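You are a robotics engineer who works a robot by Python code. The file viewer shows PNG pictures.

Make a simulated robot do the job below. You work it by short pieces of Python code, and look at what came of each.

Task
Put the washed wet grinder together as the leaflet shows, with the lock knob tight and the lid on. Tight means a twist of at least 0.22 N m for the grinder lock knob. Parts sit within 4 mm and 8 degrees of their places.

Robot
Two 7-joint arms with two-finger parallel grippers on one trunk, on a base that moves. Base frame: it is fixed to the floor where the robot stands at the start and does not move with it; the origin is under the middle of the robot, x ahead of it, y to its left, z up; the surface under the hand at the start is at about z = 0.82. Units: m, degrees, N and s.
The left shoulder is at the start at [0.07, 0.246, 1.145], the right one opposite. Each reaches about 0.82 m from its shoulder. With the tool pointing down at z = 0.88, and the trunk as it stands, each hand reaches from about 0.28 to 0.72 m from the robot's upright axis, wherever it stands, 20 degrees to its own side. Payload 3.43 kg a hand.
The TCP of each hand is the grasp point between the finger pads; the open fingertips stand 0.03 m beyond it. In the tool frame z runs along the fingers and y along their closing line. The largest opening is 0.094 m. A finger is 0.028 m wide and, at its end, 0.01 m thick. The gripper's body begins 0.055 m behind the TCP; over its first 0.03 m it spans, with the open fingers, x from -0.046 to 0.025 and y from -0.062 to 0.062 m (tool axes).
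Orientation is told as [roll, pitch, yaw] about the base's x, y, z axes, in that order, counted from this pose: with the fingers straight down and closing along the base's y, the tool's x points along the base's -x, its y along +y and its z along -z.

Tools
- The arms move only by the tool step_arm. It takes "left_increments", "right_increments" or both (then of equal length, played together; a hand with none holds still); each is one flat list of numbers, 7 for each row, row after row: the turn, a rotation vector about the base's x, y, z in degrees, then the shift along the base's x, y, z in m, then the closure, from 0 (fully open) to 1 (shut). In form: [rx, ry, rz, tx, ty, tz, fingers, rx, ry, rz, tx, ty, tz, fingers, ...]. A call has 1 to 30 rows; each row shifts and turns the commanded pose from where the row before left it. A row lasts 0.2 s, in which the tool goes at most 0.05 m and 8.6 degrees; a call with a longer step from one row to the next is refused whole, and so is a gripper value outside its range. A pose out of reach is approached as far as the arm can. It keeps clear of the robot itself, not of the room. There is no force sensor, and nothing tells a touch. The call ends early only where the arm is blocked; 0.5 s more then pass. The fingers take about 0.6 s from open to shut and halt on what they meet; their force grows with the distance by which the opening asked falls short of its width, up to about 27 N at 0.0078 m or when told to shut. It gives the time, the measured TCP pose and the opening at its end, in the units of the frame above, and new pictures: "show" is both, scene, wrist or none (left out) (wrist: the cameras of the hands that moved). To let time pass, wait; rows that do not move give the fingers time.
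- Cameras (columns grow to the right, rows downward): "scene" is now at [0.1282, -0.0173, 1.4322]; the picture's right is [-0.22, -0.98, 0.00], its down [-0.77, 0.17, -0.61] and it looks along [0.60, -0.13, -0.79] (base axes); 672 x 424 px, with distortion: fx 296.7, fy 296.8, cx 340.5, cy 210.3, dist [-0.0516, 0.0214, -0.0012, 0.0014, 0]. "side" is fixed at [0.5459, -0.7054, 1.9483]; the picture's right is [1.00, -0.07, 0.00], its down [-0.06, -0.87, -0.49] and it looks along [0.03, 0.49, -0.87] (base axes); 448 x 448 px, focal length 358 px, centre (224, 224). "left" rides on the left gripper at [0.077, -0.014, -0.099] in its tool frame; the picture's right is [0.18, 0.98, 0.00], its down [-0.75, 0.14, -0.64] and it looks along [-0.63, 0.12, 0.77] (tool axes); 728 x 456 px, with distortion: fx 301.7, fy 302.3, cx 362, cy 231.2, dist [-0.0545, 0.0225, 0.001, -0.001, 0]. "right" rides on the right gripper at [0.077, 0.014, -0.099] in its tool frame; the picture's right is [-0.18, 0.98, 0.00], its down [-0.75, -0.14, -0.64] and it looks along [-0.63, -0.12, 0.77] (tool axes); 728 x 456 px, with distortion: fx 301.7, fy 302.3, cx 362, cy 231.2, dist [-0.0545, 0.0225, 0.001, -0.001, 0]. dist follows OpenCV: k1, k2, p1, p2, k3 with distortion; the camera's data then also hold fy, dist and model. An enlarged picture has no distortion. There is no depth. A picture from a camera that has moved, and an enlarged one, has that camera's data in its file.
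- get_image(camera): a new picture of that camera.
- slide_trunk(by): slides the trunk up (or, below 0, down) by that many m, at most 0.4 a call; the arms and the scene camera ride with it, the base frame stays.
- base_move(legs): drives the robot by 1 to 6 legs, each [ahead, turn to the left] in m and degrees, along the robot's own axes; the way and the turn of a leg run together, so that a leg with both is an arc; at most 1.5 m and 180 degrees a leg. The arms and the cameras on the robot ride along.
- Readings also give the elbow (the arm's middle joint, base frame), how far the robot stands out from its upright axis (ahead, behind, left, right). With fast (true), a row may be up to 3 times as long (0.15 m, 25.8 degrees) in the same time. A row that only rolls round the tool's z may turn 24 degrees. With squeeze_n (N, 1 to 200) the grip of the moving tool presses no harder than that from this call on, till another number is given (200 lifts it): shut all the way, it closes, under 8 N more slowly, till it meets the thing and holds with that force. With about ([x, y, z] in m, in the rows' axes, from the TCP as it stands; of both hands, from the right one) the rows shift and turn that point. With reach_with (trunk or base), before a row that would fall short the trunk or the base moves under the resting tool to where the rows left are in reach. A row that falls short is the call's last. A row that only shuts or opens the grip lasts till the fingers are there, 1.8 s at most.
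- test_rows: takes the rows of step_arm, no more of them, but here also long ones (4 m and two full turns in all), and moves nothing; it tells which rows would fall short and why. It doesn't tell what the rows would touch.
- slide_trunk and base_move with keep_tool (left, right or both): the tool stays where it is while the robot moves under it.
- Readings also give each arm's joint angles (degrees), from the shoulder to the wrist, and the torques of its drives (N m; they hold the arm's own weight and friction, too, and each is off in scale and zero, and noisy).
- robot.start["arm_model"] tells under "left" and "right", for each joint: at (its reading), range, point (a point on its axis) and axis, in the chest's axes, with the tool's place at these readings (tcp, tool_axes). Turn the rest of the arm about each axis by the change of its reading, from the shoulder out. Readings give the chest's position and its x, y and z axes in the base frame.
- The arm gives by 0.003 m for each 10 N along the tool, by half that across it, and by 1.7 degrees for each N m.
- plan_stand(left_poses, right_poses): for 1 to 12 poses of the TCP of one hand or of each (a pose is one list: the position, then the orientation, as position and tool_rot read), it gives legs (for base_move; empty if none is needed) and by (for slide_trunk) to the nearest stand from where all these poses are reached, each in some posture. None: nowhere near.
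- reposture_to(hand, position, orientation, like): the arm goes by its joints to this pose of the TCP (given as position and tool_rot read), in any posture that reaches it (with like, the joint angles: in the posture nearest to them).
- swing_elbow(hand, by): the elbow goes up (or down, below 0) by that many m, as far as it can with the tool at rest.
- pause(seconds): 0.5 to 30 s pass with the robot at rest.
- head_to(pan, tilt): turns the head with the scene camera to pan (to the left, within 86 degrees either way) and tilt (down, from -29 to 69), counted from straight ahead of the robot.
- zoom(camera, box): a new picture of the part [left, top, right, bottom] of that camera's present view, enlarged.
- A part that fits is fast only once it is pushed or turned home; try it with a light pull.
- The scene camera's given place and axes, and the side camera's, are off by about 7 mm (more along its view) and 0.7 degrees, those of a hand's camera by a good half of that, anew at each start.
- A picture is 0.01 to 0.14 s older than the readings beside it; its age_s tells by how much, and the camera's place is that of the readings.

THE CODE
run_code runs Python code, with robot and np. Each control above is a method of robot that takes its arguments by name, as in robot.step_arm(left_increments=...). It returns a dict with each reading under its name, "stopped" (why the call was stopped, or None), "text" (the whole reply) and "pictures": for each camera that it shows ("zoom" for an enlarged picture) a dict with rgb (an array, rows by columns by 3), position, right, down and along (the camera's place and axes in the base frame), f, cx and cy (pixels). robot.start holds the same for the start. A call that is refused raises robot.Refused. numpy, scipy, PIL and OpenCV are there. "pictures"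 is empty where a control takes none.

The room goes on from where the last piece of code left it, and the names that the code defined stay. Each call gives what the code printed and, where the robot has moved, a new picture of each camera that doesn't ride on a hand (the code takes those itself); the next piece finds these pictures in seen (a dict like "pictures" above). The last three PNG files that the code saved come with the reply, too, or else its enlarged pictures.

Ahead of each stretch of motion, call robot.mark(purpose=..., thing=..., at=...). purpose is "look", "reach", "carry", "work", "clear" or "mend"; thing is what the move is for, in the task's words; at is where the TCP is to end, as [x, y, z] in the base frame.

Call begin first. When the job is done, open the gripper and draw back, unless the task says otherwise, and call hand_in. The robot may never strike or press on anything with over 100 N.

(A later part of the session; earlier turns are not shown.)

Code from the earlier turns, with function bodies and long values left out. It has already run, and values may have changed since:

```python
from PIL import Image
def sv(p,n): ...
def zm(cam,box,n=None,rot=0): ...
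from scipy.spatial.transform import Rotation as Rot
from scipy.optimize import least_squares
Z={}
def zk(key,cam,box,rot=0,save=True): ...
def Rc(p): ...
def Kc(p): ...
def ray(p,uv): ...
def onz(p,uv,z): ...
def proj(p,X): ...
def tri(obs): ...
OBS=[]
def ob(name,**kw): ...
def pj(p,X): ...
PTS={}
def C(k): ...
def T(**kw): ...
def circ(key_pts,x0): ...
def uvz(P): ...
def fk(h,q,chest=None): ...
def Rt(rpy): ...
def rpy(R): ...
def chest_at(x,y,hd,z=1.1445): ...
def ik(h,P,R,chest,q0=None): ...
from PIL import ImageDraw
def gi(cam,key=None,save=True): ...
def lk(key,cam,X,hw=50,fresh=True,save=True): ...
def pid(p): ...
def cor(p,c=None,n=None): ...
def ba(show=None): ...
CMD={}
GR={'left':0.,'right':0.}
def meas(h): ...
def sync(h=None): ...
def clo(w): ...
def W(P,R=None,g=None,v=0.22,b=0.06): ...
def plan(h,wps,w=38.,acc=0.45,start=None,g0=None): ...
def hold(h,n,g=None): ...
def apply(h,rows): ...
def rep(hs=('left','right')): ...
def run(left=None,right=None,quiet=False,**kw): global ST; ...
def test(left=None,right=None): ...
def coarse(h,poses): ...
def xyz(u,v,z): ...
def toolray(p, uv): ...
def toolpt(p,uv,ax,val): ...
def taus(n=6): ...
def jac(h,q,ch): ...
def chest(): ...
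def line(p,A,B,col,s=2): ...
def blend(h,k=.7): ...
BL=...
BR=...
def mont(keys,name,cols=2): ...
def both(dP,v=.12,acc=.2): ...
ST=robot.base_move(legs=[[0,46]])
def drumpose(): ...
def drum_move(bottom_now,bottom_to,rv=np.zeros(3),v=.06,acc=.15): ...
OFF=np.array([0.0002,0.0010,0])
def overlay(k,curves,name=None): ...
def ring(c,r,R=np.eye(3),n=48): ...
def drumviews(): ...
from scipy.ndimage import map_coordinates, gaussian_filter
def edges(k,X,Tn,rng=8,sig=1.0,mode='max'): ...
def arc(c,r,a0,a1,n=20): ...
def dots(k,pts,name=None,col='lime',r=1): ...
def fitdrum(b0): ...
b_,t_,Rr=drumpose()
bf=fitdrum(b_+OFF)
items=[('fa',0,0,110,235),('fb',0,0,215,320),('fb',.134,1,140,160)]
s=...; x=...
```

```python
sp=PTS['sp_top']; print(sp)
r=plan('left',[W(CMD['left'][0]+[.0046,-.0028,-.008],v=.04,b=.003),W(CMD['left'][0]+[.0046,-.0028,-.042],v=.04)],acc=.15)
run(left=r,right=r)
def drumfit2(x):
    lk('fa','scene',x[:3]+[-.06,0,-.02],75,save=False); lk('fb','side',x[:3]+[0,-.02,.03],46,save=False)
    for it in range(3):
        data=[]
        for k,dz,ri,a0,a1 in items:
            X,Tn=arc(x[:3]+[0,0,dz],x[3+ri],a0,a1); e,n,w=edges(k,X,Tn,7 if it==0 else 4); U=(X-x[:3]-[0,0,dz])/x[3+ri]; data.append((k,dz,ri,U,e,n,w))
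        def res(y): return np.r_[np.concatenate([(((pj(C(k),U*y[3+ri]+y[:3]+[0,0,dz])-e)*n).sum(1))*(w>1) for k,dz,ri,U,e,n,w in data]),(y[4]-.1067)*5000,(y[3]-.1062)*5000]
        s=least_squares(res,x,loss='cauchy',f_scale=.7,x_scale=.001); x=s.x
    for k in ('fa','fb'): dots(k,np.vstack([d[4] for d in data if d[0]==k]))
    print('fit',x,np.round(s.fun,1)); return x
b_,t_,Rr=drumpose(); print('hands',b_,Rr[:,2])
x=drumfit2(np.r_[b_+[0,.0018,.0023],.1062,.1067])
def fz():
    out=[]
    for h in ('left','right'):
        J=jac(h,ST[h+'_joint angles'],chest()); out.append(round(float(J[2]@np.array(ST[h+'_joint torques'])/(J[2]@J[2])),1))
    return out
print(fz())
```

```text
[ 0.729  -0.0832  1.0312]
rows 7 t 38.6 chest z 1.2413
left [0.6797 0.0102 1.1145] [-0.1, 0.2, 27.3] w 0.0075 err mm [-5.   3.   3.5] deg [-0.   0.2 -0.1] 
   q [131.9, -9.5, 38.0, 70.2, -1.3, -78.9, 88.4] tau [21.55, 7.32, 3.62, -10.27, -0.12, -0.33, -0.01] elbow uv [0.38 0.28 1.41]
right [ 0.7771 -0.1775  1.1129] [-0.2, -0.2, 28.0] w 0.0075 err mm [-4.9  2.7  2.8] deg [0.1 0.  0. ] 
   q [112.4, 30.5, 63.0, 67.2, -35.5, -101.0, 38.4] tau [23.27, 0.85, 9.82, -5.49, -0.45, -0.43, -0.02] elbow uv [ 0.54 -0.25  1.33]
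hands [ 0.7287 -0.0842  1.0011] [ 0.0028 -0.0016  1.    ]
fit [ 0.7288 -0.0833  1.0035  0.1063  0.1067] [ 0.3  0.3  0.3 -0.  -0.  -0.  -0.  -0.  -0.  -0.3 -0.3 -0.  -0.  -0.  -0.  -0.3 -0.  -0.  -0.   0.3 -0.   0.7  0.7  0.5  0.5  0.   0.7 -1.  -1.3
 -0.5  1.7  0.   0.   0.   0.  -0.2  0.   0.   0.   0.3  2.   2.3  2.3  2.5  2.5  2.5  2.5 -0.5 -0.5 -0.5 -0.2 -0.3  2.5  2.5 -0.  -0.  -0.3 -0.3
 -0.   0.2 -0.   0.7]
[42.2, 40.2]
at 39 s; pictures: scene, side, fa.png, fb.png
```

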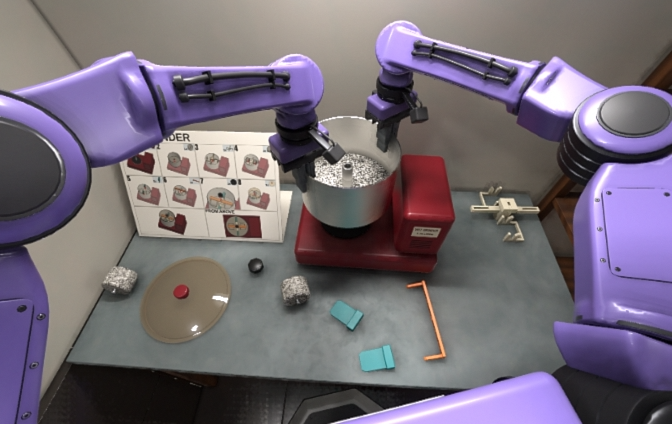

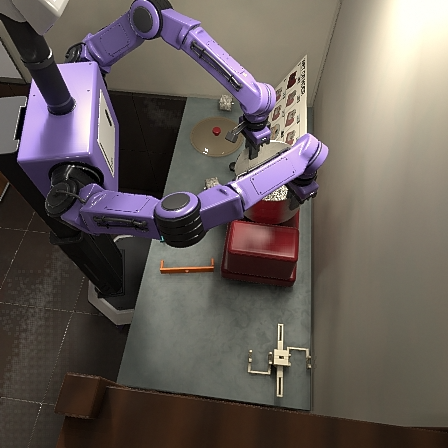

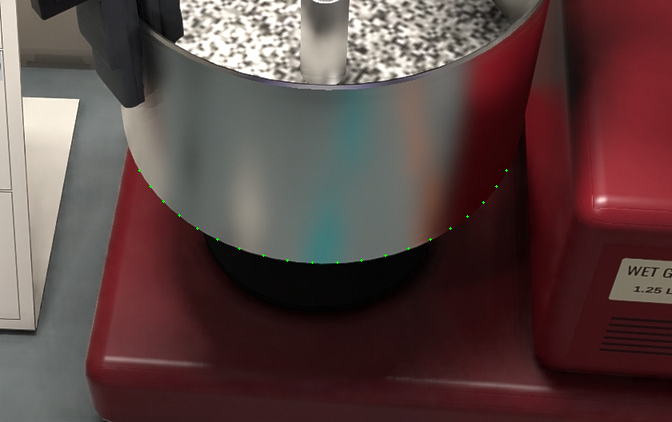

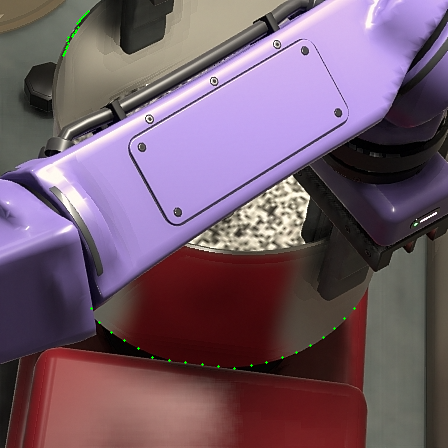

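```python
z0=(meas('left')[0][2]+meas('right')[0][2])/2
both([0,0,-.026],v=.04,acc=.15); z1=(meas('left')[0][2]+meas('right')[0][2])/2; f=fz(); print(z0-z1,f)
if z0-z1>.0235 and sum(f)>74:
    both([0,0,-.068],v=.07,acc=.15); print(fz(),drumpose()[0])
gi('left','L6'); zk('gl6','left',BL); 
```

```text
rows 5 t 40.1 chest z 1.2398
left [0.6798 0.009  1.0874] [-0.1, 0.3, 27.5] w 0.0075 err mm [-4.9  1.8  2.4] deg [-0.1  0.3  0.1] 
   q [129.6, -9.7, 37.8, 71.2, -4.2, -75.4, 88.4] tau [21.59, 6.62, 4.69, -9.4, 0.16, -0.56, -0.08] elbow uv [0.38 0.28 1.4 ]
right [ 0.7762 -0.1782  1.0871] [-0.2, -0.3, 28.1] w 0.0075 err mm [-5.8  2.   3. ] deg [ 0.1 -0.1  0.1] 
   q [110.5, 30.8, 62.0, 68.2, -37.8, -97.3, 37.0] tau [23.31, 0.37, 9.91, -5.62, -0.55, -0.4, 0.07] elbow uv [ 0.54 -0.25  1.32]
0.026450000000000085 [42.0, 40.3]
rows 8 t 42.2 chest z 1.2391
left [0.6791 0.0089 1.0215] [0.1, 0.3, 27.6] w 0.0075 err mm [-5.6  1.7  4.5] deg [0.1 0.4 0.2] 
   q [123.2, -12.3, 34.0, 71.0, -7.8, -66.9, 85.9] tau [21.84, 7.13, 3.74, -8.32, -0.12, -0.67, -0.13] elbow uv [0.4  0.27 1.37]
right [ 0.778  -0.1793  1.0204] [0.0, -0.2, 28.1] w 0.0075 err mm [-4.   0.9  4.3] deg [0.2 0.1 0.1] 
   q [103.6, 30.3, 61.4, 67.6, -44.2, -89.2, 34.1] tau [22.86, 2.15, 9.79, -6.0, -0.94, -0.43, 0.1] elbow uv [ 0.55 -0.25  1.29]
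[42.6, 39.9] [ 0.7289 -0.0859  0.9084]
at 42 s; pictures: scene, side, L6.png, gl6.png
```

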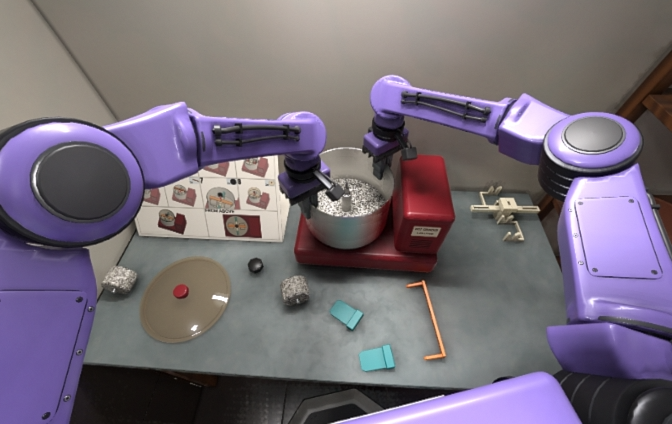

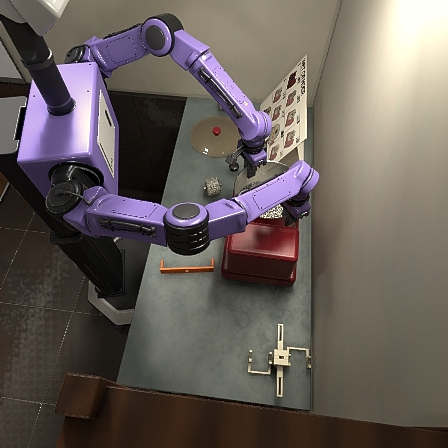

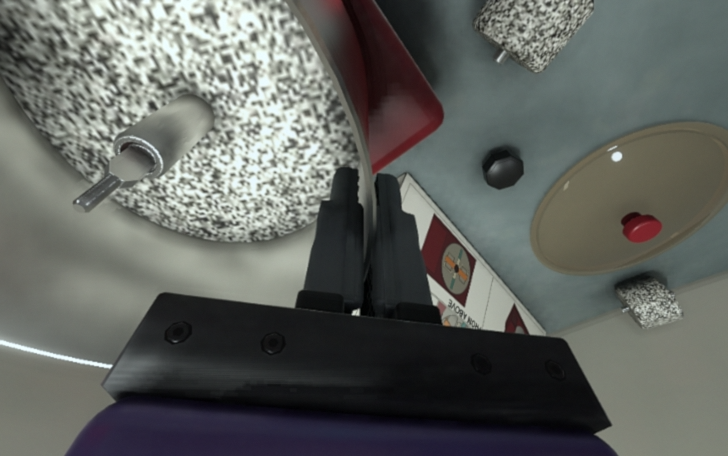

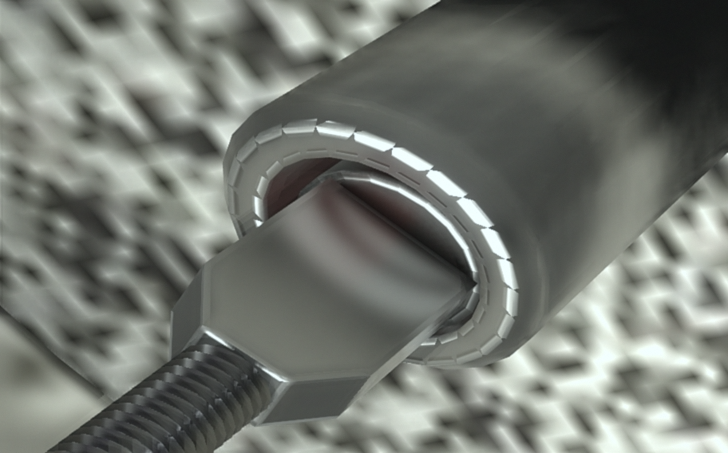

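```python
both([0,.0005,-.011],v=.025,acc=.15); print(fz(),drumpose()[0])
lk('sp_l9','left',[sp[0],sp[1],1.012],75); lk('sp_r9','right',[sp[0],sp[1],1.012],75); lk('sp_sc9','scene',[sp[0],sp[1],1.012],50)
for k in ('sp_l9','sp_r9','sp_sc9'): print(pj(C(k),sp))
```

```text
rows 4 t 43.2 chest z 1.2398
left [0.6806 0.0085 1.0165] [-0.1, 0.1, 27.4] w 0.0075 err mm [-4.1  0.8 10.5] deg [0.  0.1 0. ] 
   q [122.3, -12.6, 33.6, 70.2, -7.9, -66.6, 85.4] tau [14.7, 3.71, 1.9, -4.59, 0.14, -0.84, 0.08] elbow uv [0.4  0.27 1.37]
right [ 0.7775 -0.1782  1.0142] [-0.2, -0.1, 27.9] w 0.0075 err mm [-4.5  1.5  9.1] deg [ 0.   0.1 -0.1] 
   q [103.1, 30.0, 61.1, 67.0, -44.4, -88.7, 33.7] tau [16.09, -0.57, 6.17, -2.14, 0.17, -0.32, -0.08] elbow uv [ 0.55 -0.25  1.28]
[27.1, 27.0] [ 0.7292 -0.0851  0.9028]
[[193.371  363.1226]]
[[532.9378 357.8474]]
[[334.6279 177.1586]]
at 43 s; pictures: scene, side, sp_l9.png, sp_r9.png, sp_sc9.png
```

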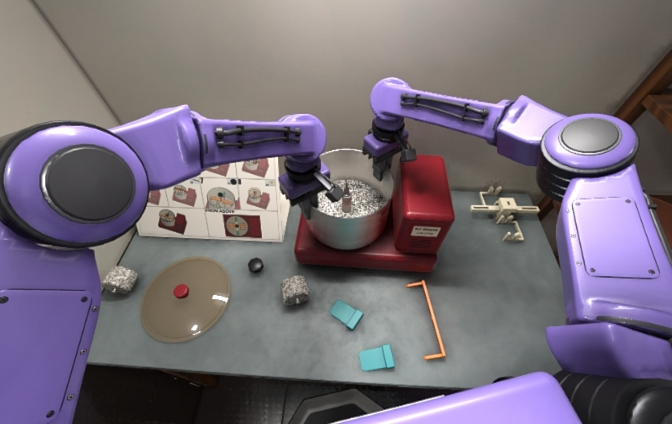

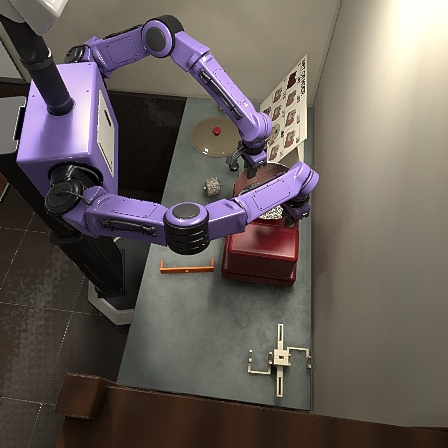

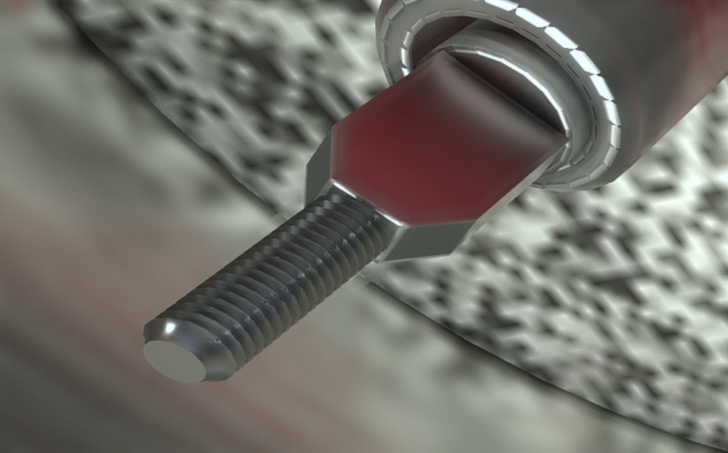

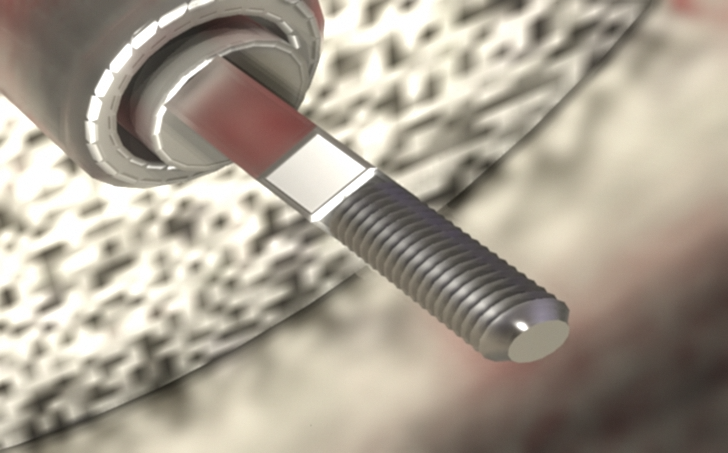

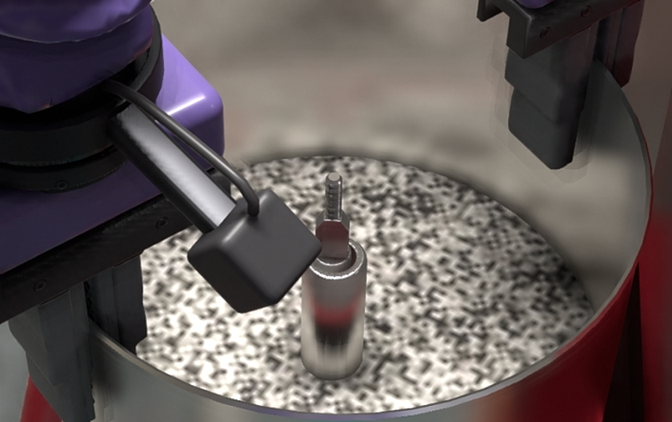

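```python
ob('sp_top',sp_l9=(174,361),sp_r9=(538,341),sp_sc9=(334,176))
ob('key_a',sp_l9=(332,181),sp_r9=(376,168)); ob('key_b',sp_l9=(441,51),sp_r9=(222,57)); ob('key_c',sp_l9=(333,125),sp_r9=(318,128))
ob('tube3',gl1=(368,243),gr1=(390,229))
ob('wB_fs',fc=(357,209));ob('wB_ft',fc=(334,209));ob('wB_nt',fc=(286,273));ob('wB_ns',fc=(295,294))
ba(['sp','key','hub','slot','arm'])
a=PTS['key_b']; b=onz(C('sp_l9'),(567,131),a[2]); print('key dir',np.degrees(np.arctan2(*(b-a)[[1,0]])),np.linalg.norm(b-a))
b=onz(C('sp_r9'),(165,106),a[2]); print('key thick',np.linalg.norm(b-a),np.degrees(np.arctan2(*(b-a)[[1,0]])))
sp=PTS['sp_top']; hb=np.mean([PTS[k] for k in ('hubBL','hubBR','hubTL','hubTR')],0); print(hb)
YH=[0,0,-9.2]
test(right=coarse('right',[(CMD['right'][0]+[0,0,.1],CMD['right'][1]),(xyz(.79,-.3,1.1),[0,0,0]),([hb[0],hb[1],.97],YH),([hb[0],hb[1],.897],YH),([hb[0]-.02,hb[1],.97],YH),(xyz(.72,-.35,1.15),[0,0,20]),([sp[0],sp[1],1.14],[0,0,78]),([sp[0],sp[1],1.015],[0,0,78])]))
```

```text
scene [ -2.0149  -5.9089 -11.9181] [-0.3926 -0.2909 -0.6622]
side [-0.9361  1.0825 -2.4328] [-0.1518  0.1463 -0.4167]
left [-0.5806 -4.6602  0.1061] [-0.395  -0.2329 -0.2723]
right [ 0.3111  0.1566 -0.1477] [ 0.0543 -0.0253  0.5716]
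armBL [ 0.6981 -0.648   0.8662] []
armBR [ 0.7131 -0.65    0.8661] [('h_sd', [-4.0, 1.5])]
armTL [ 0.7302 -0.456   0.8618] []
armTR [ 0.7461 -0.4587  0.8623] []
hubBL [ 0.7    -0.5718  0.8844] []
hubBR [ 0.7389 -0.5769  0.8853] [('h_sd', [2.3, -1.3])]
hubTL [ 0.7065 -0.5324  0.8834] []
hubTR [ 0.7439 -0.5372  0.886 ] []
key_a [ 0.7258 -0.0864  1.0112] []
key_b [ 0.7251 -0.0892  0.9919] []
key_c [ 0.7252 -0.0894  1.0064] []
knob [0.6452 0.1645 0.8464] [('s_sc', [-0.5, 3.8])]
slot [ 0.7228 -0.5551  0.8844] []
sp_top [ 0.7292 -0.0844  1.031 ] []
rms 0.7265296215164809
key dir 82.7327383622525 0.011307480396111371
key thick 0.005899315241986473 -14.677324274289674
[ 0.7223 -0.5546  0.8848]
8 rows: every row is in reach
at 43 s; pictures: scene, side
```

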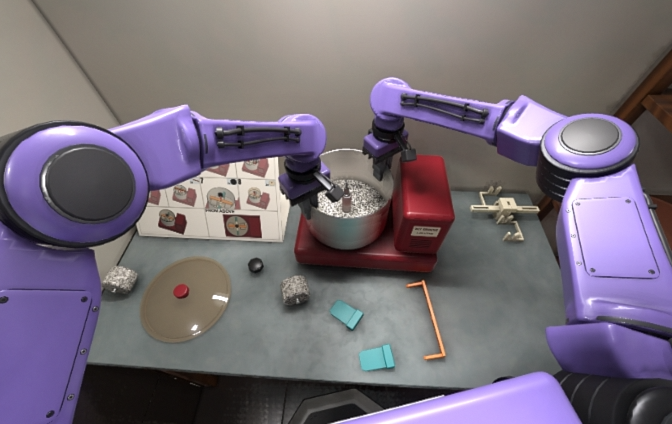

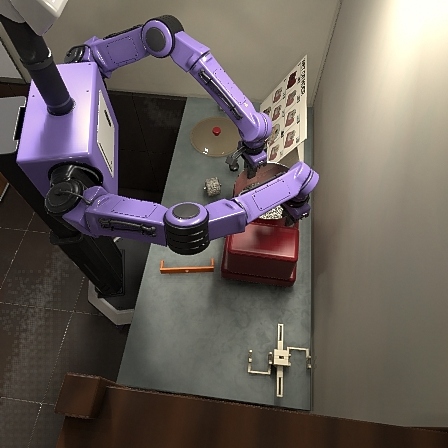

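```python
robot.mark(purpose='clear',thing='drum',at=[float(x) for x in meas('right')[0]+[0,0,.09]])
run(left=hold('left',1,clo(.022)),right=hold('right',1,clo(.022))); sync()
robot.mark(purpose='reach',thing='stone holder',at=[float(hb[0]),float(hb[1]),0.897])
Pl=CMD['left'][0];Pr=CMD['right'][0]
rr=plan('right',[W([Pr[0],Pr[1],1.085],v=.15,b=0),W([Pr[0]-.004,Pr[1]-.006,1.115],g=clo(.024),b=.025),W(xyz(.785,-.31,1.115),[0,0,0],clo(.06),b=.08),W([hb[0],hb[1],1.01],YH,clo(.066),b=.03),W([hb[0],hb[1],.965],YH)])
rl=plan('left',[W([Pl[0],Pl[1],1.085],v=.15,b=0),W([Pl[0]-.004,Pl[1]+.008,1.11],g=clo(.024),b=.025),W(xyz(.52,.42,1.08),[0,0,-11],clo(.08))])
test(left=rl,right=rr)
run(left=rl,right=rr)
lk('h_r10','right',hb,110); gi('right','R10')
```

```text
rows 1 t 44.8 chest z 1.2396
left [0.6819 0.0093 1.0083] [-0.4, -0.1, 27.5] w 0.0225 err mm [-2.8  1.6  2.3] deg [-0.2 -0.2  0.1] 
   q [121.4, -13.1, 33.1, 69.9, -8.5, -65.3, 85.0] tau [16.41, 3.42, 2.97, -5.89, 0.09, 0.0, -0.05] elbow uv [0.4  0.27 1.36]
right [ 0.7781 -0.1768  1.0082] [-0.3, -0.6, 27.9] w 0.0222 err mm [-3.9  2.9  3.1] deg [ 0.2 -0.4 -0.1] 
   q [102.3, 29.6, 60.8, 66.4, -45.2, -87.3, 33.1] tau [17.14, -0.94, 7.15, -3.15, -0.04, 0.07, -0.06] elbow uv [ 0.55 -0.24  1.28]
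16 rows: every row is in reach
rows 16 t 48.7 chest z 1.2397
left [0.5871 0.3176 1.0789] [0.2, 0.0, -11.1] w 0.0799 err mm [-1.8  1.4 -1.1] deg [ 0.2 -0.  -0.1] 
   q [149.5, 41.7, 20.6, 111.5, -35.6, -71.4, 38.6] tau [12.19, -5.46, 6.43, -3.98, 0.16, -0.06, 0.02] elbow uv [0.23 0.49 1.41]
right [ 0.7193 -0.5557  0.9661] [0.0, 0.3, -9.2] w 0.0657 err mm [-3.  -1.1  1.1] deg [ 0.   0.3 -0. ] 
   q [100.6, 59.1, 50.4, 49.5, -40.5, -84.7, 22.1] tau [14.06, -1.98, 5.59, -3.24, -0.05, 0.04, -0.02] elbow uv [ 0.49 -0.38  1.25]
at 49 s; pictures: scene, side, h_r10.png, R10.png
```

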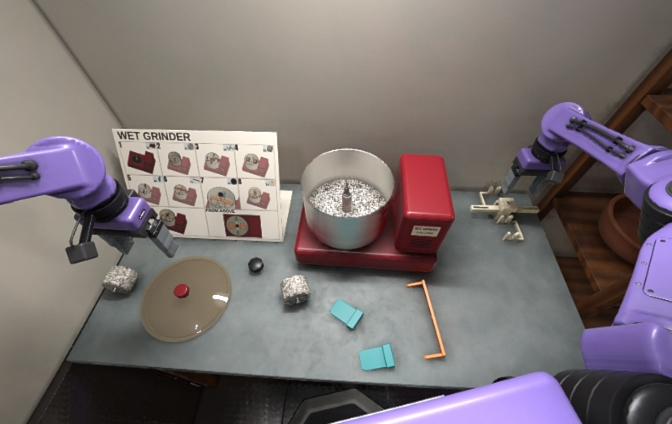

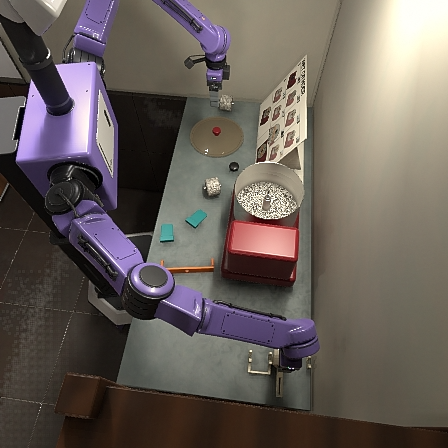

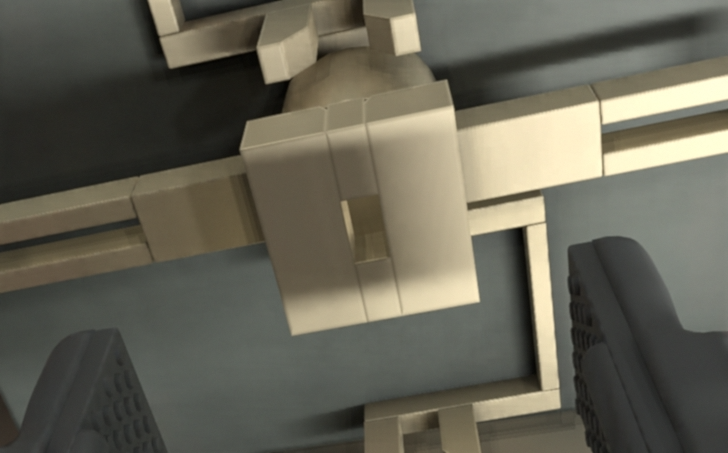

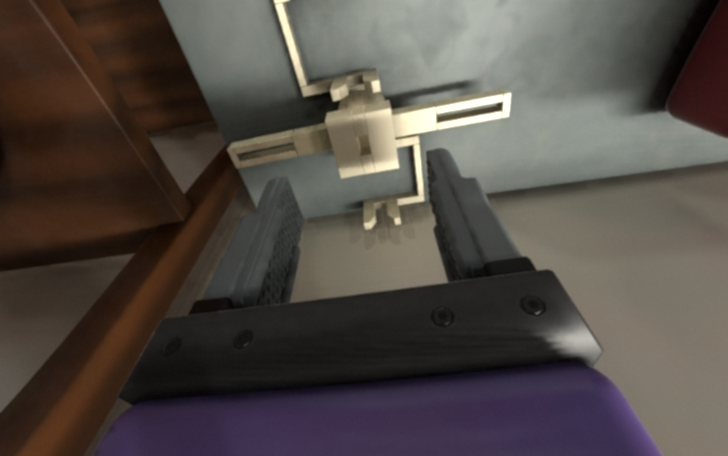

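```python
ob('hubBL',h_r10=(240,152));ob('hubTL',h_r10=(453,106));ob('hubTR',h_r10=(479,301));ob('hubBR',h_r10=(291,335));ob('slot',h_r10=(366,229))
ob('fi1',h_r10=(273,65));ob('fi2',h_r10=(405,35))
zk('h_r11','right',[400,55,530,137]); zk('h_r12','right',[215,105,345,187]); lk('h_sc11','scene',hb-[0,0,.025],50)
```

```text
at 49 s; pictures: h_r11.png, h_r12.png, h_sc11.png
```

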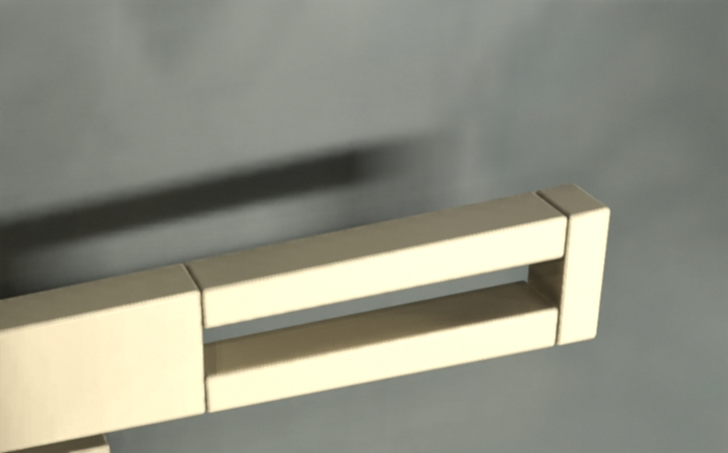

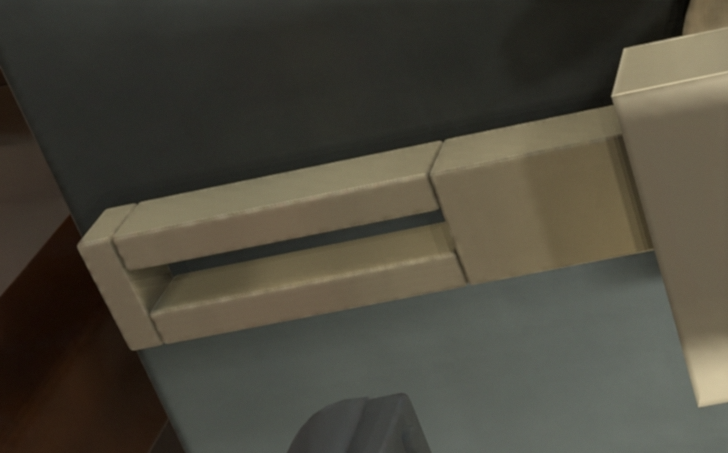

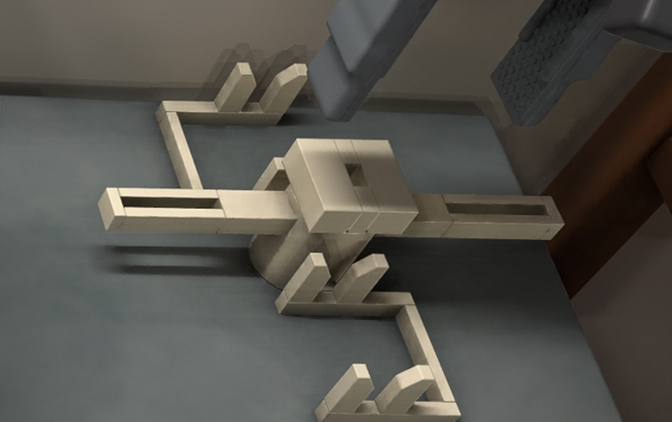

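```python
ob('armTL',h_r11=(610,209),h_sc11=(114,217));ob('armTR',h_r11=(596,337),h_sc11=(107,188))
ob('armBL',h_r12=(78,247),h_sc11=(564,224));ob('armBR',h_r12=(131,350),h_sc11=(552,197))
ob('hubBL',h_sc11=(418,212));ob('hubBR',h_sc11=(388,140));ob('hubTL',h_sc11=(323,210));ob('hubTR',h_sc11=(297,139));ob('slot',h_sc11=(356,175))
ob('fi1',h_sc11=(379,258));ob('fi2',h_sc11=(317,257));ob('fo1',h_sc11=(422,370));ob('fo2',h_sc11=(360,368));ob('go1',h_sc11=(298,67));ob('go2',h_sc11=(243,66))
OBS[:]=[o for o in OBS if not (o[0] in('armBR','hubBR') and o[1]=='h_sd')]
ba(['hub','slot','arm','f','g','sp'])
H4=np.array([PTS[k] for k in ('hubBL','hubBR','hubTL','hubTR')]); hb=H4.mean(0)
ey_=(PTS['armTL']+PTS['armTR']-PTS['armBL']-PTS['armBR']); ey_/=np.linalg.norm(ey_)
ex_=(PTS['go1']+PTS['go2']-PTS['fo1']-PTS['fo2']); ex_-=ey_*(ex_@ey_); ex_/=np.linalg.norm(ex_); RH=np.array([ex_,ey_,np.cross(ex_,ey_)]).T
print('hub',hb,'rpy',Rot.from_matrix(RH).as_euler('xyz',degrees=True))
def hl(X): return np.round((np.array(X)-hb)@RH*1000,1)
for k in PTS:
    if k[:2] in('hu','ar','fi','fo','go','sl'): print(k,hl(PTS[k]))
def onpl(k,uv,P,n):
    o,d=ray(C(k),uv); return o+d*((P-o)@n)/(d@n)
n_=RH[:,2]
print('slot',[hl(onpl('h_r10',uv,hb,n_)).tolist() for uv in [(341,200),(377,193),(389,258),(355,264)]])
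print('wslot',[hl(onpl('h_r11',uv,PTS['armTL'],n_)).tolist() for uv in [(204,328),(206,377),(565,258),(560,307)]])
```

```text
scene [ -2.17    -6.2058 -11.919 ] [-0.4301 -0.2914 -0.6987]
side [-0.842   0.899  -1.7868] [-0.1503  0.1402 -0.4437]
left [-0.4187 -4.5686  0.2012] [-0.378  -0.2213 -0.2872]
right [ 0.6593  0.1903 -0.1032] [ 0.0561 -0.0658  0.5728]
armBL [ 0.6987 -0.6483  0.866 ] [('h_sd', [-0.9, 3.0]), ('h_sc', [-1.2, -2.3])]
armBR [ 0.7141 -0.6518  0.8645] []
armTL [ 0.7303 -0.4555  0.8622] []
armTR [ 0.7454 -0.458   0.863 ] []
fi1 [ 0.6939 -0.5628  0.8599] [('h_sd', [1.0, 5.4]), ('h_r10', [2.4, -0.4])]
fi2 [ 0.6979 -0.5368  0.8595] [('h_sd', [0.3, -2.1])]
fo1 [ 0.6359 -0.5521  0.8616] []
fo2 [ 0.641  -0.5284  0.859 ] []
go1 [ 0.8044 -0.5782  0.861 ] []
go2 [ 0.8101 -0.5543  0.8588] []
hubBL [ 0.6999 -0.571   0.8849] []
hubBR [ 0.7389 -0.5769  0.8854] []
hubTL [ 0.7061 -0.5315  0.8841] []
hubTR [ 0.7445 -0.5374  0.8858] [('h_sd', [2.5, 0.4])]
knob [0.6451 0.1646 0.8464] [('s_sc', [-0.4, 3.8])]
slot [ 0.7224 -0.5543  0.8848] []
sp_top [ 0.7291 -0.0841  1.031 ] []
rms 0.8013253346682132
hub [ 0.7223 -0.5542  0.885 ] rpy [-0.7745  0.1171 -9.2406]
armBL [ -8.2 -96.4 -20.4]
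armBR [  7.6 -97.4 -21.8]
fi1 [-26.6 -12.7 -25.3]
fi2 [-26.8  13.6 -25.4]
fo1 [-85.6 -11.4 -23.8]
fo2 [-84.4  12.8 -26.1]
hubBL [-19.5 -20.2  -0.5]
hubBR [ 20.  -19.7   0.1]
armTL [ -8.   99.1 -21.5]
armTR [  7.3  98.9 -20.7]
go1 [ 84.9 -10.2 -24. ]
go2 [ 86.6  14.4 -25.9]
hubTL [-19.6  19.8  -0.7]
hubTR [19.1 20.1  1.1]
slot [ 0.  -0.  -0.2]
slot [[-6.9, -3.5, -0.0], [-6.8, 3.5, 0.0], [6.7, 3.4, 0.0], [6.6, -3.5, -0.0]]
wslot [[-3.4, 50.3, -21.5], [2.9, 50.4, -21.5], [-3.1, 94.4, -21.5], [2.9, 94.4, -21.5]]
at 49 s; pictures: none, as the robot has not moved
```

```python
blend('right',.85)
run(right=plan('right',[W([hb[0],hb[1],.93],YH,clo(.06),b=.02,v=.12),W([hb[0],hb[1],.898],YH,v=.08)]))
zk('hg0','right',[280,130,450,260],save=False)
run(right=hold('right',1,1.))
zk('hg1','right',[280,130,450,260],save=False)
robot.mark(purpose='carry',thing='stone holder',at=[float(sp[0]),float(sp[1]),1.02])
if .036<ST['right_width']<.042:
    run(right=plan('right',[W([hb[0]-.001,hb[1],.915],v=.08,b=.01),W([hb[0]-.02,hb[1]+.004,.96],v=.15)]))
zk('hg2','right',[280,130,450,260],save=False); mont(['hg0','hg1','hg2'],'m.png'); gi('right','R11')
```

```text
rows 5 t 50.2 chest z 1.2397
right [ 0.723  -0.5553  0.8977] [0.0, 0.3, -9.2] w 0.0608 err mm [ 0.7 -1.1 -0.3] deg [ 0.   0.3 -0. ] 
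   q [88.2, 52.6, 51.0, 38.9, -35.4, -77.0, 14.2] tau [14.01, 0.09, 4.27, -4.37, 0.03, 0.07, -0.06] elbow uv [ 0.51 -0.35  1.21]
rows 1 t 51.1 chest z 1.2401
right [ 0.7227 -0.5551  0.8976] [-0.1, 0.3, -9.2] w 0.0395 err mm [ 0.4 -0.9 -0.4] deg [-0.1  0.3  0. ] 
   q [88.4, 52.7, 50.8, 39.2, -35.6, -76.8, 14.4] tau [13.74, 0.38, 3.95, -4.36, 0.08, -0.23, -0.07] elbow uv [ 0.51 -0.36  1.22]
rows 5 t 52.6 chest z 1.2356
right [ 0.7057 -0.5498  0.9579] [-0.1, 0.3, -9.1] w 0.0395 err mm [ 3.4  0.4 -2.1] deg [-0.1  0.3  0.1] 
   q [105.1, 62.9, 46.9, 57.3, -43.5, -82.8, 24.7] tau [14.12, -3.37, 6.03, -2.96, -0.1, 0.03, 0.0] elbow uv [ 0.48 -0.4   1.25]
at 53 s; pictures: scene, side, m.png, R11.png
```

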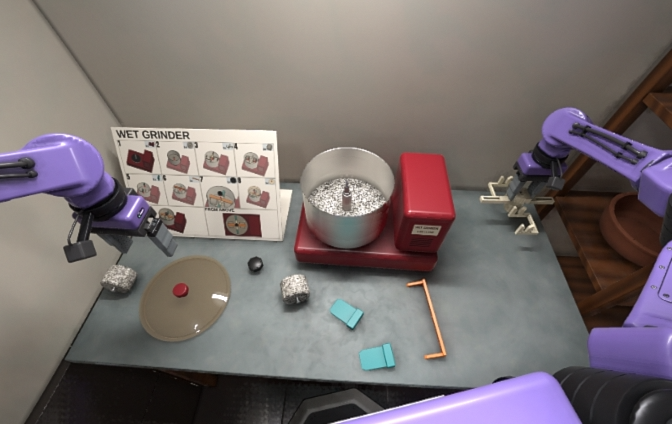

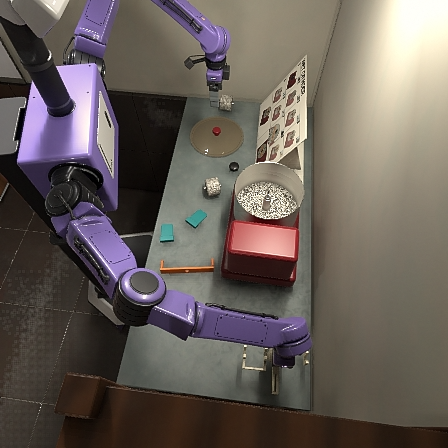

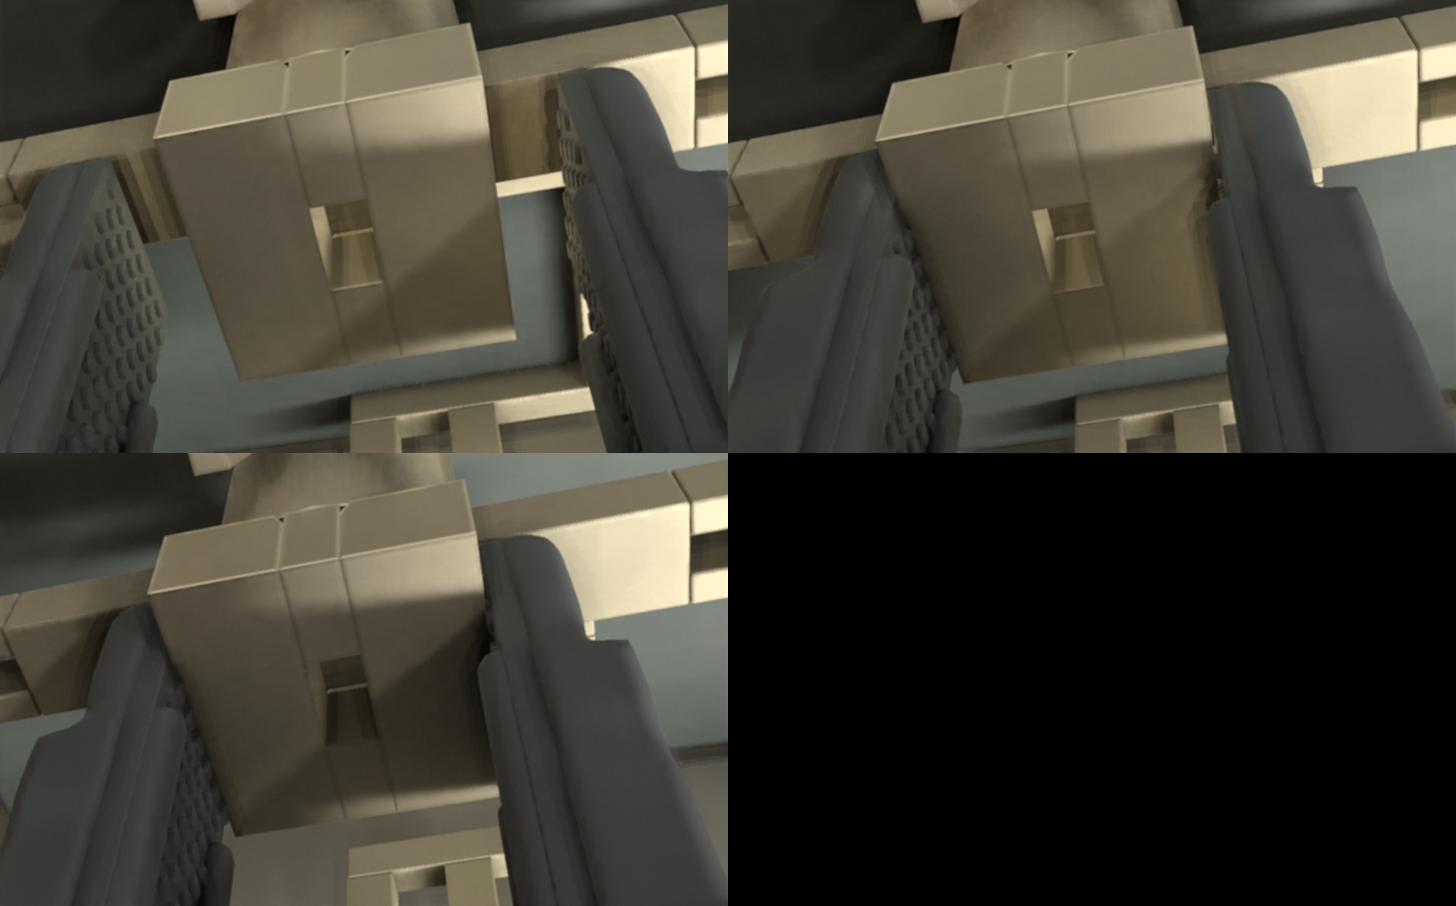

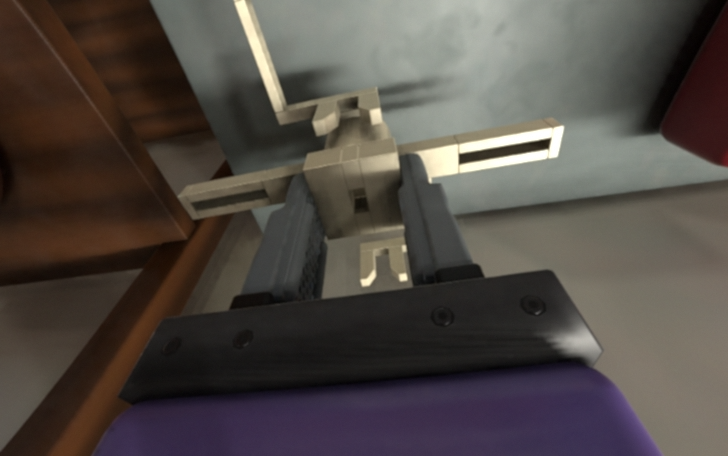

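```python
blend('right',.8)
YF=78.2; spu=uvz(sp)
rr=plan('right',[W(xyz(.73,-.36,1.15),[0,0,20],b=.09),W(xyz(spu[0]-.04,spu[1],1.135),[0,0,YF])])
test(right=rr); run(right=rr)
gi('right','R12'); lk('sp_r12','right',sp,62,fresh=False); print(pj(C('sp_r12'),sp))
```

```text
17 rows: every row is in reach
rows 17 t 56.6 chest z 1.2402
right [ 0.6901 -0.0786  1.1362] [0.0, 0.1, 78.3] w 0.0395 err mm [ 0.2 -1.7  1.2] deg [-0.1  0.   0.1] 
   q [117.0, 28.5, 67.5, 85.6, -34.6, -101.0, 8.2] tau [15.67, 0.18, 8.46, -3.64, -0.04, 0.0, -0.06] elbow uv [ 0.53 -0.24  1.35]
[[365.1878 228.9294]]
at 57 s; pictures: scene, side, R12.png, sp_r12.png
```

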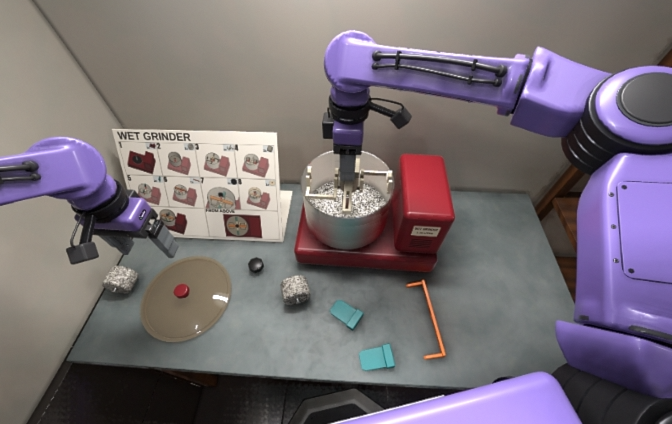

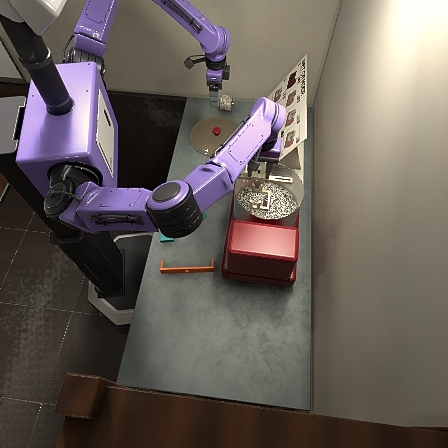

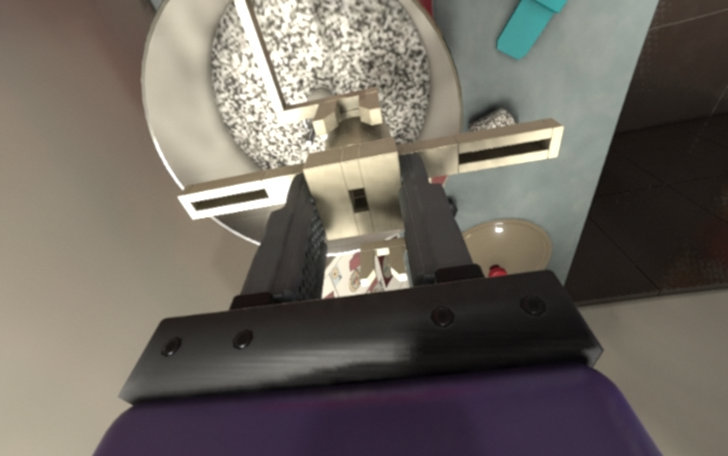

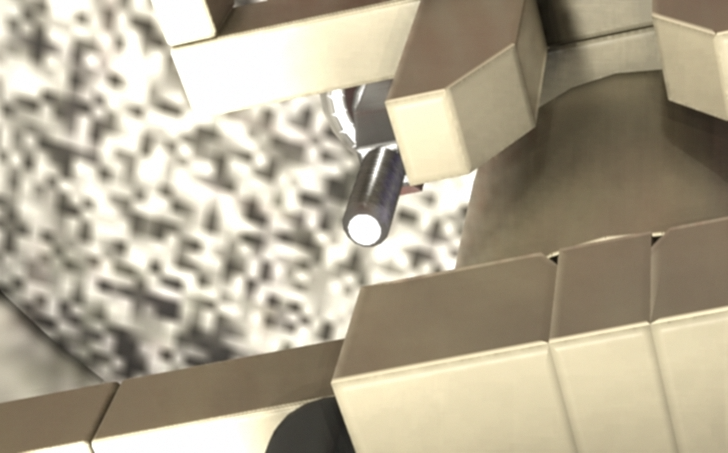

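```python
ob('sp_top',sp_r12=(365,230))
zk('hg3','right',[280,130,450,260]); zk('hg4','right',[450,95,580,177]); zk('hg5','right',[165,150,295,232])
```

```text
at 57 s; pictures: hg3.png, hg4.png, hg5.png
```

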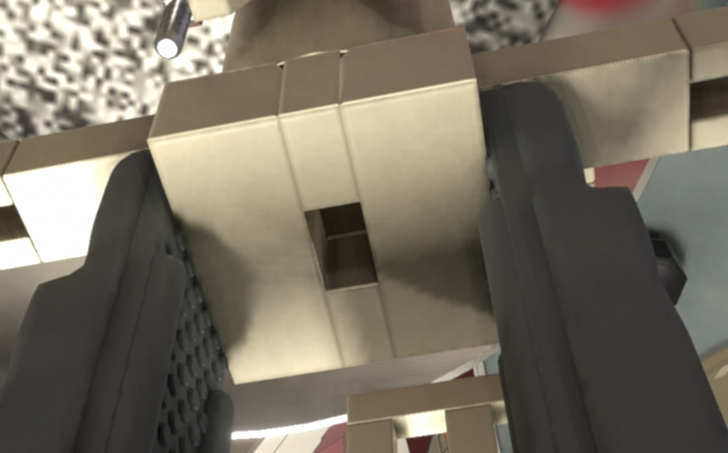

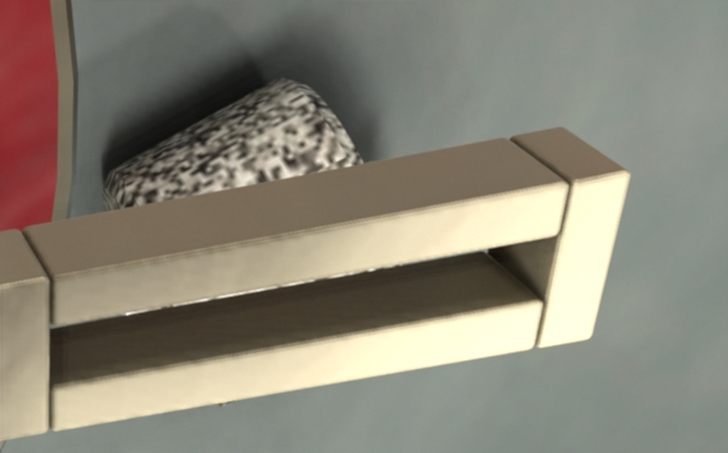

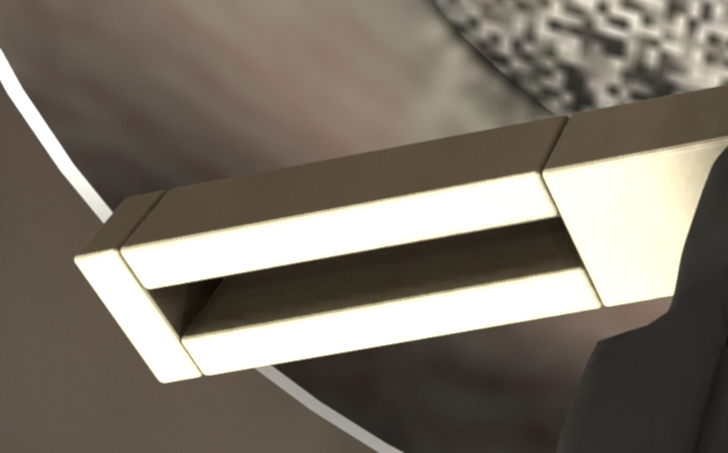

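```python
def pnp(obs,P0,R0,extra=None,ne=0,e0=None):
    # obs: (key, uv, model point or function of extras)
    def res(x):
        R=Rot.from_rotvec(x[3:6]).as_matrix()@R0; out=[]
        for k,uv,m in obs:
            m=np.array(m(x[6:]) if callable(m) else m,float); out+=list(pj(C(k),x[:3]+R@m)[0]-uv)
        return np.array(out)
    s=least_squares(res,np.r_[P0,0,0,0,e0 if e0 is not None else []],x_scale=.001,loss='soft_l1',f_scale=2)
    return s.x[:3],Rot.from_rotvec(s.x[3:6]).as_matrix()@R0,s.x[6:],np.round(s.fun,1)
mm=lambda *a: np.array(a)/1000
obs=[('hg3',(147,140),mm(-20,-20,0)),('hg3',(477,78),mm(-20,20,0)),('hg3',(234,384),mm(20,-20,0)),
('hg3',(304,211),mm(-6.8,-3.5,0)),('hg3',(360,201),mm(-6.8,3.5,0)),('hg3',(378,283),mm(6.8,3.5,0)),('hg3',(326,291),mm(6.8,-3.5,0)),
('hg4',(631,173),lambda e:(-e[0],e[1],e[2])),('hg4',(592,340),lambda e:(e[0],e[1],e[2])),('hg5',(74,258),lambda e:(-e[0],-e[1],e[2])),('hg5',(162,383),lambda e:(e[0],-e[1],e[2])),
('hg4',(50,277),lambda e:(-e[0],e[3],e[2])),('hg4',(50,431),lambda e:(e[0],e[3],e[2])),('hg5',(542,172),lambda e:(-e[0],-e[3],e[2])),('hg5',(604,307),lambda e:(e[0],-e[3],e[2]))]
Pm,Rm=meas('right')
HP,HR,e,r=pnp(obs,Pm-[0,0,.013],Rot.from_euler('z',YF,degrees=True).as_matrix(),e0=[.008,.099,-.0215,.0504])
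print(HP,Rot.from_matrix(HR).as_euler('xyz',degrees=True),e,r)
print('in tool',Rm.T@(HP-Pm))
stud=onz(C('sp_r12'),(365,230),1.031); print('stud by same camera',stud,'fit',sp)
print('shift needed',stud-(HP-.012*HR[:,2]))
```

```text
[ 0.6912 -0.0817  1.1223] [ 0.163  -0.2562 78.41  ] [ 0.0078  0.0987 -0.0221  0.0499] [-0.1 -0.5 -0.5  0.6  0.8 -0.2  0.6 -2.4 -1.2 -1.8  0.2  2.2  1.1  2.5  0.5 -1.  -0.8 -0.8  0.1 -0.1 -0.1 -0.3  0.6  1.6 -0.6  1.3 -0.7  0.2  0.4
 -0.4]
in tool [ 0.0028 -0.0017  0.0139]
stud by same camera [ 0.7293 -0.0842  1.031 ] fit [ 0.7292 -0.0844  1.031 ]
shift needed [ 0.0381 -0.0026 -0.0793]
at 57 s; pictures: none, as the robot has not moved
```

```python
def campose(h):
    p=gi(h); c=cor(p); return np.array(c['position']),Rc(c)
c0,Rc0=campose('right'); Hc=Rc0.T@(HP-c0); HRc=Rc0.T@HR
def holder_now():
    c,R=campose('right'); return c+R@Hc,R@HRc
d=stud-(HP-.012*HR[:,2]); P,R=CMD['right']
Rn=Rot.from_euler('z',YF,degrees=True).as_matrix()@HR.T@R
run(right=plan('right',[W(P+[d[0],d[1],-.012],Rn,v=.08,b=.012),W(P+[d[0],d[1],-.068],v=.07)],acc=.25))
Hn,Rh=holder_now(); print('hub',Hn,Rot.from_matrix(Rh).as_euler('xyz',degrees=True),'off',(Hn-.012*Rh[:,2]-stud)*1000)
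zk('hg6','right',[280,130,450,260]); lk('a','side',Hn,38); lk('b','scene',Hn-[0,0,.02],56)
for k in 'ab': print({n:np.round(pj(C(k),Hn+Rh@mm(*m))[0],1).tolist() for n,m in dict(c1=(-20,-20,0),c2=(-20,20,0),c3=(20,20,0),c4=(20,-20,0),a1=(-7.8,98.7,-22.1),a2=(7.8,98.7,-22.1),a3=(-7.8,-98.7,-22.1),a4=(7.8,-98.7,-22.1)).items()})
```

```text
rows 8 t 58.6 chest z 1.2417
right [ 0.7291 -0.0806  1.069 ] [-0.3, 0.0, 77.9] w 0.0395 err mm [ 1.1 -1.1  2. ] deg [ 0.2 -0.2 -0.1] 
   q [108.1, 24.9, 66.3, 77.1, -42.2, -94.2, 1.6] tau [17.1, -0.03, 8.23, -2.64, -0.09, 0.05, -0.05] elbow uv [ 0.55 -0.22  1.31]
hub [ 0.7281 -0.0823  1.0561] [-0.3185 -0.276  77.9269] off [-1.0589  1.9802 13.0869]
{'c1': [262.0, 260.7], 'c2': [184.2, 251.1], 'c3': [191.6, 188.4], 'c4': [268.1, 197.6], 'a1': [33.9, 237.7], 'a2': [37.8, 213.8], 'a3': [409.4, 283.8], 'a4': [410.8, 259.2]}
{'c1': [394.6, 142.3], 'c2': [389.5, 218.9], 'c3': [282.7, 212.1], 'c4': [291.6, 135.9], 'a1': [341.4, 422.0], 'a2': [297.8, 419.0], 'a3': [372.2, 44.8], 'a4': [335.5, 42.6]}
at 59 s; pictures: scene, side, hg6.png, a.png, b.png
```

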